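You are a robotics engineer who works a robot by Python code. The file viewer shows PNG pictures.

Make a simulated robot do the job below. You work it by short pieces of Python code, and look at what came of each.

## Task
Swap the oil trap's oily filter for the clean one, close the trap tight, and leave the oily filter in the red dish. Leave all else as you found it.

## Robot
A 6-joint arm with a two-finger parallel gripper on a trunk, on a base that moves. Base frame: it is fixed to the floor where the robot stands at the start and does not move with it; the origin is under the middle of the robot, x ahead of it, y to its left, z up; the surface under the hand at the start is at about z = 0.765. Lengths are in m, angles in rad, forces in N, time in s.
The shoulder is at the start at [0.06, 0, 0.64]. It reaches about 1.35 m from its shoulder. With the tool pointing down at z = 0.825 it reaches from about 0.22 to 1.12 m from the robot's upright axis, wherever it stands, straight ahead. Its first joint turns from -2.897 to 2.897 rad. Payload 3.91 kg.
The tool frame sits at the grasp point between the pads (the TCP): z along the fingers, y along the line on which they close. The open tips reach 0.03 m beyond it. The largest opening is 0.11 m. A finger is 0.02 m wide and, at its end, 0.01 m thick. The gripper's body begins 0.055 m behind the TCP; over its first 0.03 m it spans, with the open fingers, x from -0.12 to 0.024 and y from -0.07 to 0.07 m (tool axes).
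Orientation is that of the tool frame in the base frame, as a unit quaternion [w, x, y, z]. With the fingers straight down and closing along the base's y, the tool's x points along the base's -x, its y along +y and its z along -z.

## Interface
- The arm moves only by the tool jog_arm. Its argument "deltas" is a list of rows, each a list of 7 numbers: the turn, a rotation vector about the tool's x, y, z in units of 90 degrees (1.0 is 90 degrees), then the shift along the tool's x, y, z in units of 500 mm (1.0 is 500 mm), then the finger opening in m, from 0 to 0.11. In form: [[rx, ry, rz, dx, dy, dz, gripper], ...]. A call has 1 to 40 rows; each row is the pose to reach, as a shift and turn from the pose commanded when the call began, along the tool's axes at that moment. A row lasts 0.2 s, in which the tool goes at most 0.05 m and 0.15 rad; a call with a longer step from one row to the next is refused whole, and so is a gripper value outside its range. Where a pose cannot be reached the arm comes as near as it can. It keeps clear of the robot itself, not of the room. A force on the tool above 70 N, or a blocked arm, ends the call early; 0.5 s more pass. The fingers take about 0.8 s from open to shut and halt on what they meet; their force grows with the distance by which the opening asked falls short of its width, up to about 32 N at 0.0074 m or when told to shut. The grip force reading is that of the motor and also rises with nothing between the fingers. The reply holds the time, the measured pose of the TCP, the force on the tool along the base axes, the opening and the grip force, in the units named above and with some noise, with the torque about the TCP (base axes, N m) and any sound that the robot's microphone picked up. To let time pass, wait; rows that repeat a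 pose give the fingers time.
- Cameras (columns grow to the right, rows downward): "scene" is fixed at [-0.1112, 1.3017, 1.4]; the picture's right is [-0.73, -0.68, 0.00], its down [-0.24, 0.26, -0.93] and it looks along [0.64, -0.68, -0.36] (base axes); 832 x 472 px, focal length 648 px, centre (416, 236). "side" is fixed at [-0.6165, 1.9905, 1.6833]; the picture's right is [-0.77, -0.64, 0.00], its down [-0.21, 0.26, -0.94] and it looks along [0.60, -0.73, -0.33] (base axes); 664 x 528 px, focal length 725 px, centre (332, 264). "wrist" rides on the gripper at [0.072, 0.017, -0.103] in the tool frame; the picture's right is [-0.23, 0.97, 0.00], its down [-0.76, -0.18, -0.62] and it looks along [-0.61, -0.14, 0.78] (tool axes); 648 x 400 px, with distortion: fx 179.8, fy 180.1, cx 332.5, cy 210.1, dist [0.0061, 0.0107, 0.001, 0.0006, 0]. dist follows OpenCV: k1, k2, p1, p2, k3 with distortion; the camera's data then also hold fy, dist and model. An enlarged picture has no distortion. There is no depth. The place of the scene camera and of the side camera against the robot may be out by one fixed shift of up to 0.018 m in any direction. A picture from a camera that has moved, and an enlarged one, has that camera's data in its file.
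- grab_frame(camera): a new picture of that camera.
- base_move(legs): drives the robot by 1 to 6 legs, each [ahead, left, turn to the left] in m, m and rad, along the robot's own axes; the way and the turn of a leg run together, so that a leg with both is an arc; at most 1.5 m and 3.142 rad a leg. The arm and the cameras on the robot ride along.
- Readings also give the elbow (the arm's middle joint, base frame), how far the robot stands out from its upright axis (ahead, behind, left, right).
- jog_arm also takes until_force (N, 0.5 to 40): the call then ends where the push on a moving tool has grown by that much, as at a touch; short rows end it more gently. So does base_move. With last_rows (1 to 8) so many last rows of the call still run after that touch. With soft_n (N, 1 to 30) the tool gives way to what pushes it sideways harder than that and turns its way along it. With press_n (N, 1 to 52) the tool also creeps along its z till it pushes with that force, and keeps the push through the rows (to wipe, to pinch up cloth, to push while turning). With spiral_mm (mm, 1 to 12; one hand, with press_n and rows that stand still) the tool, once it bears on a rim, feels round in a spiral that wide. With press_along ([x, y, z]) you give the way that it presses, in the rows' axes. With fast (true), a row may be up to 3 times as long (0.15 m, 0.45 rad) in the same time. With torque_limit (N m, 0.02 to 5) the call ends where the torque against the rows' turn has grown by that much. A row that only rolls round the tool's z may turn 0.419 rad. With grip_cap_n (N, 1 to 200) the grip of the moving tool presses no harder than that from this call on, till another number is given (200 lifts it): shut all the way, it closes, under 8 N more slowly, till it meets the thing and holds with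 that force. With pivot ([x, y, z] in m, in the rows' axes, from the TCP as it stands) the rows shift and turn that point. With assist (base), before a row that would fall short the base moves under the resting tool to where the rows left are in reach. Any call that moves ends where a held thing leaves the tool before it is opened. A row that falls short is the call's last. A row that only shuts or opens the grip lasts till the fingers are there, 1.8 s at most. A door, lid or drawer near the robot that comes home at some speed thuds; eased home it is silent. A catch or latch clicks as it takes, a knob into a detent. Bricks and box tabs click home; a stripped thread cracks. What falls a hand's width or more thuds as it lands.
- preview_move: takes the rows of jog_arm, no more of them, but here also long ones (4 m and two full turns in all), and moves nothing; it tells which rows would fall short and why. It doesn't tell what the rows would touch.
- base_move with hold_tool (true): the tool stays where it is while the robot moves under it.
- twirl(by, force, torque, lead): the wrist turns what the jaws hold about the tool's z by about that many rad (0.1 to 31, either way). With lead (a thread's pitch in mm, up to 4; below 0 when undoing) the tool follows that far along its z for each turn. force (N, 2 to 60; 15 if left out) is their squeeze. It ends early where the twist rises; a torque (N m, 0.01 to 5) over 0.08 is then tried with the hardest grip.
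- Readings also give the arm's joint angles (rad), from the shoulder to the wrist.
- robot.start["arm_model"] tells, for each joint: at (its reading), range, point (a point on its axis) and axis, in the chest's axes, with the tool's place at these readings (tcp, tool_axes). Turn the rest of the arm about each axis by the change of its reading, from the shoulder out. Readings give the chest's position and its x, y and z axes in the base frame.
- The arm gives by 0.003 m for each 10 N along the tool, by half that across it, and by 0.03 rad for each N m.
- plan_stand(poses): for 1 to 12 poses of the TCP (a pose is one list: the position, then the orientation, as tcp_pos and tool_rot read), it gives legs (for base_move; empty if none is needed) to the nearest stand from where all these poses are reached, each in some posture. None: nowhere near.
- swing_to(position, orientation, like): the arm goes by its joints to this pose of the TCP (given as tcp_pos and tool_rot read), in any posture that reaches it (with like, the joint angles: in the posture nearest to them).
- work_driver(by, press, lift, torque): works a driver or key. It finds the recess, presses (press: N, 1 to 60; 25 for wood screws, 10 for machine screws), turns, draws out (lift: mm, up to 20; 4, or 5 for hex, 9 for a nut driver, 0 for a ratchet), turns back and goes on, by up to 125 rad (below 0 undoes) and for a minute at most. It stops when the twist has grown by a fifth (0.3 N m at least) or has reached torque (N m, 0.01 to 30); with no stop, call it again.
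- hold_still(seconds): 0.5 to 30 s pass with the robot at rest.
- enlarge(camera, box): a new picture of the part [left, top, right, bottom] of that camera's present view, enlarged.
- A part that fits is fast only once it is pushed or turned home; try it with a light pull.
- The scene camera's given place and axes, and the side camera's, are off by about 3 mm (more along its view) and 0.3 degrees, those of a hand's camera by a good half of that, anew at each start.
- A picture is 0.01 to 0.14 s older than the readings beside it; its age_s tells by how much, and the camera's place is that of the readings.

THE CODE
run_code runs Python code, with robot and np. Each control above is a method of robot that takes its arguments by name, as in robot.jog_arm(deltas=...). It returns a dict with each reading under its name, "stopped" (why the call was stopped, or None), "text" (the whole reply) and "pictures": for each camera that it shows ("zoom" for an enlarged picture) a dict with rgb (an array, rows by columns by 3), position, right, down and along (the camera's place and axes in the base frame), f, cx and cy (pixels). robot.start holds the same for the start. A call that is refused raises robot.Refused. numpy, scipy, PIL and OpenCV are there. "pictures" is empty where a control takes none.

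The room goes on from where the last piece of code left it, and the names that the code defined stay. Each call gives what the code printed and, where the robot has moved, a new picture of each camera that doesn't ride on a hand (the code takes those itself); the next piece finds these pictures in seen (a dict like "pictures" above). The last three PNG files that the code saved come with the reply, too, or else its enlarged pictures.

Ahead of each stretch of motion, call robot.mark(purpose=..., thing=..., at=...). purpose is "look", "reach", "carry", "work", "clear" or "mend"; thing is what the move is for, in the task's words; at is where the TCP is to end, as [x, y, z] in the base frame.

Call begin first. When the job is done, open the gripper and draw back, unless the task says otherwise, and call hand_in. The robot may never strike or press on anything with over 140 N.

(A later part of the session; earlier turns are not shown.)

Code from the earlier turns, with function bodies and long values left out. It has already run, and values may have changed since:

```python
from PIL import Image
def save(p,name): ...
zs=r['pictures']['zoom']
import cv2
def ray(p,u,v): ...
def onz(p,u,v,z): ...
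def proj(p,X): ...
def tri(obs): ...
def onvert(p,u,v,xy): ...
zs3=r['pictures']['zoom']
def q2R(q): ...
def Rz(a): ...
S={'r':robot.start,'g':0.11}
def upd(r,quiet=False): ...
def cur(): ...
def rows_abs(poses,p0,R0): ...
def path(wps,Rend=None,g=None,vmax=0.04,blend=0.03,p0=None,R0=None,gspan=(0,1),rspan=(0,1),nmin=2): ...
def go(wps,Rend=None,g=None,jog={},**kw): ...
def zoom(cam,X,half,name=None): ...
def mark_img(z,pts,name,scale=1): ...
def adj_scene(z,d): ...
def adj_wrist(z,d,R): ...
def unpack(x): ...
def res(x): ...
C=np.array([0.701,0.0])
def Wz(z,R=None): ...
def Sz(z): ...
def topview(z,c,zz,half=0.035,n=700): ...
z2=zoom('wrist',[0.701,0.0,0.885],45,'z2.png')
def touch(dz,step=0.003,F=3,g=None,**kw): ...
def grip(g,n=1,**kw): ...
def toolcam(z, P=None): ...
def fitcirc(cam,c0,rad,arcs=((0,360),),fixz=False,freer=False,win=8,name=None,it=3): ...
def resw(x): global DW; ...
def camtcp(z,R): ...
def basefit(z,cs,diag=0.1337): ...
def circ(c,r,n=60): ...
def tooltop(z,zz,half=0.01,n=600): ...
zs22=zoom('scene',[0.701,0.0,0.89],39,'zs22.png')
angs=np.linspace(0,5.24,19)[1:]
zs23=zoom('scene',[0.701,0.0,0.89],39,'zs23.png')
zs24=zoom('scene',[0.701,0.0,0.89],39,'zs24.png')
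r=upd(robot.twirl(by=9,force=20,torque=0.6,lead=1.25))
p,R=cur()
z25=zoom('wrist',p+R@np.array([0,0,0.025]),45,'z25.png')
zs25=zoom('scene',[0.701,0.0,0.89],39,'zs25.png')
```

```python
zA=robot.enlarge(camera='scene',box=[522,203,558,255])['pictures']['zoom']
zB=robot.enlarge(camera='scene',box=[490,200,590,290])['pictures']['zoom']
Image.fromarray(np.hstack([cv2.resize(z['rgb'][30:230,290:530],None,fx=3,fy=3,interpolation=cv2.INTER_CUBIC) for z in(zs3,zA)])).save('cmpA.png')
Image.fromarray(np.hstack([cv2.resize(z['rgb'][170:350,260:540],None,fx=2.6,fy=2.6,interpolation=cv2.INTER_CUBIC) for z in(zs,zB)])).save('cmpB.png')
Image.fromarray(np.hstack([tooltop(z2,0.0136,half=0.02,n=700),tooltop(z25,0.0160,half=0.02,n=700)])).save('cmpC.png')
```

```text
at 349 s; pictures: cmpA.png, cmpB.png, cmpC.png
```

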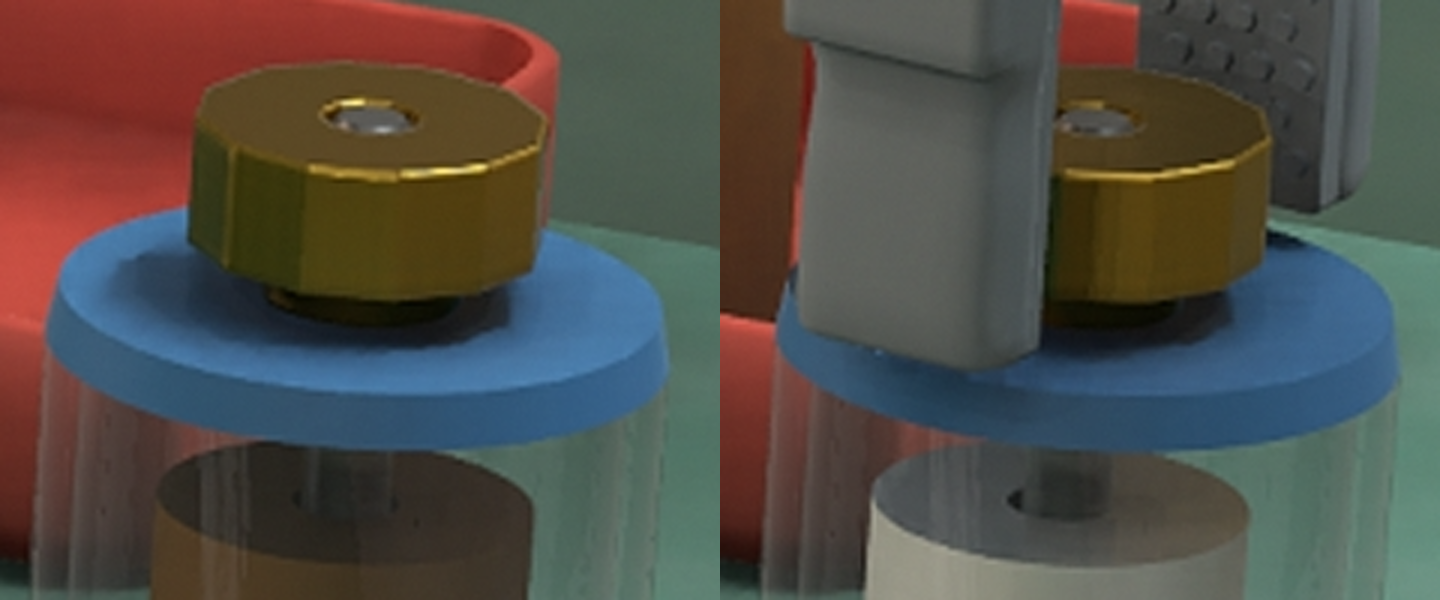

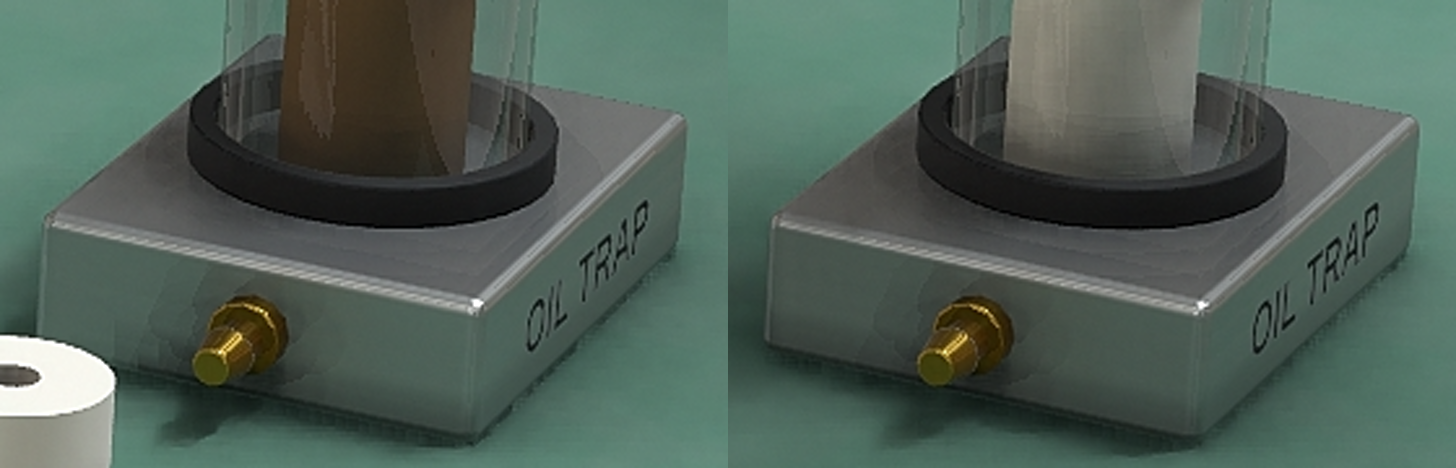

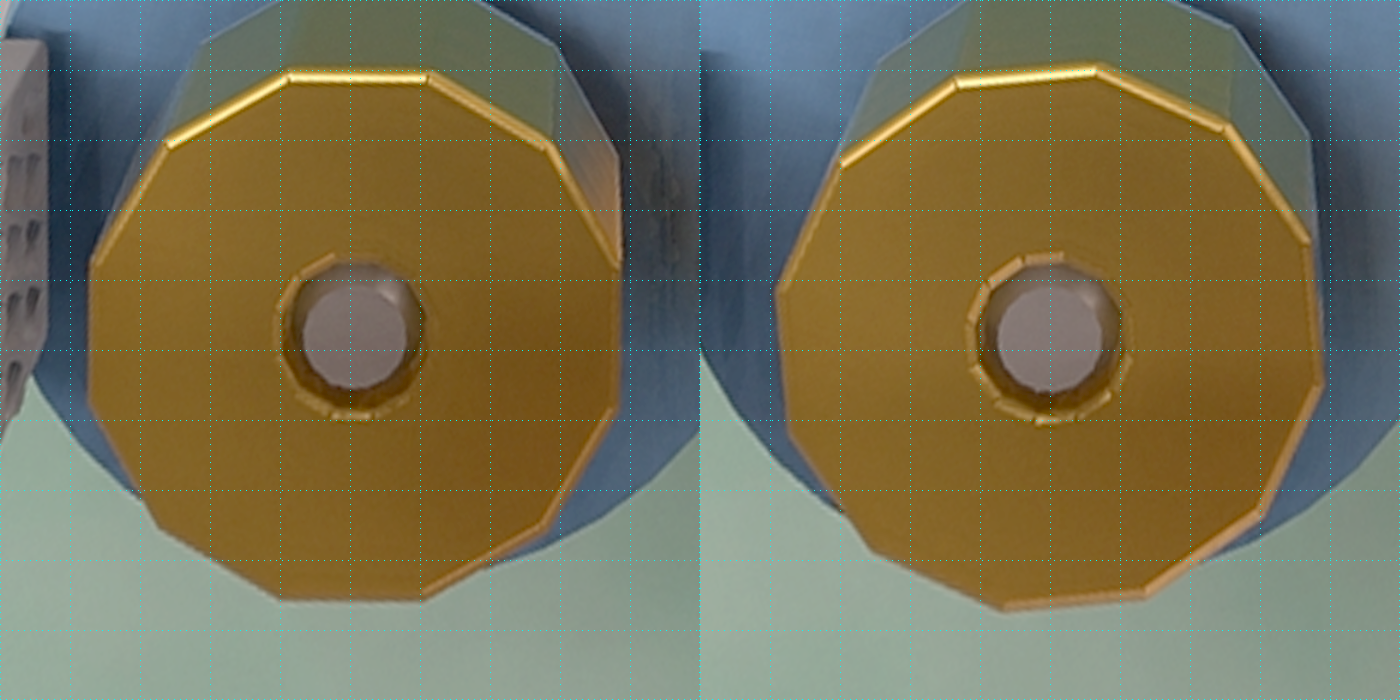

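```python
robot.mark(purpose='clear',thing='nut of the oil trap',at=[0.68,0.0,1.05])
p,R=cur()
go([[p[0],p[1],0.98],[0.68,0.0,1.05]],R,0.08,vmax=0.035,blend=0.03)
zE=robot.enlarge(camera='scene',box=[470,190,600,300])['pictures']['zoom']; save(zE,'end.png')
wE=zoom('wrist',[0.78,-0.08,0.80],95,'endw.png')
```

```text
t 350.8 pos [ 0.68   -0.0004  1.0505] rv [0.002 0.002 0.052] F [-0.1, 0.6, 0.8] T [0.01, 0.0, 0.03] w 0.0803 gf 0.1 q7 -0.052 stopped None
    ["joints allow a turn about the tool's z of: [2.967, -2.967]"]
at 351 s; pictures: scene, side, end.png, endw.png
```

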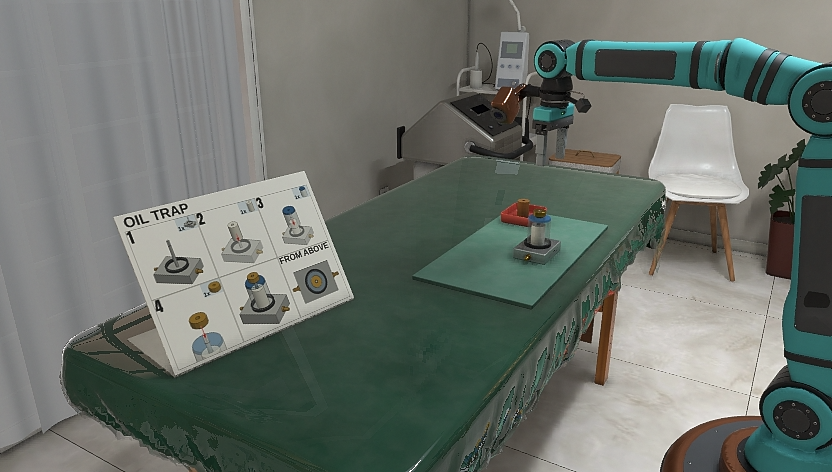

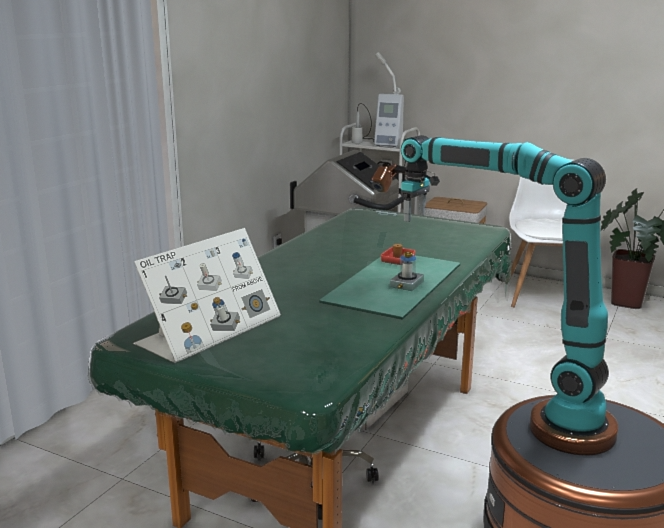

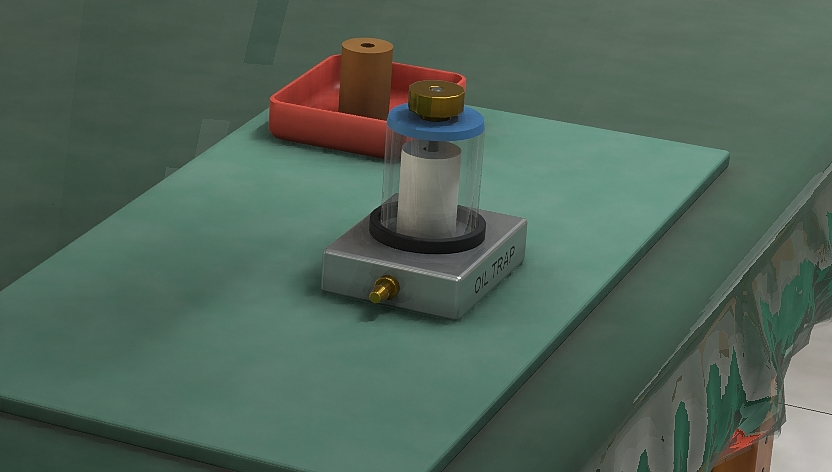

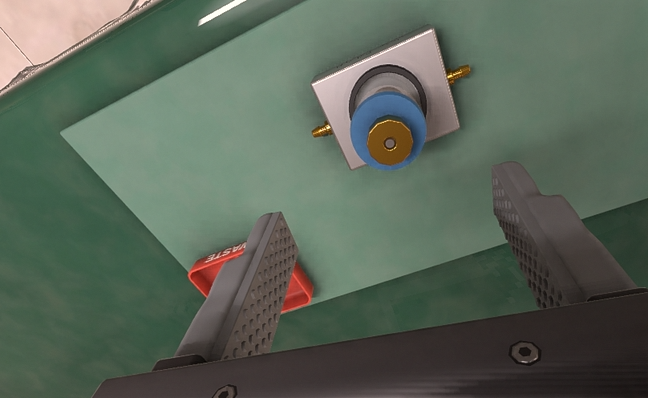

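Request:
hand_in()

```text
Handed in.
```

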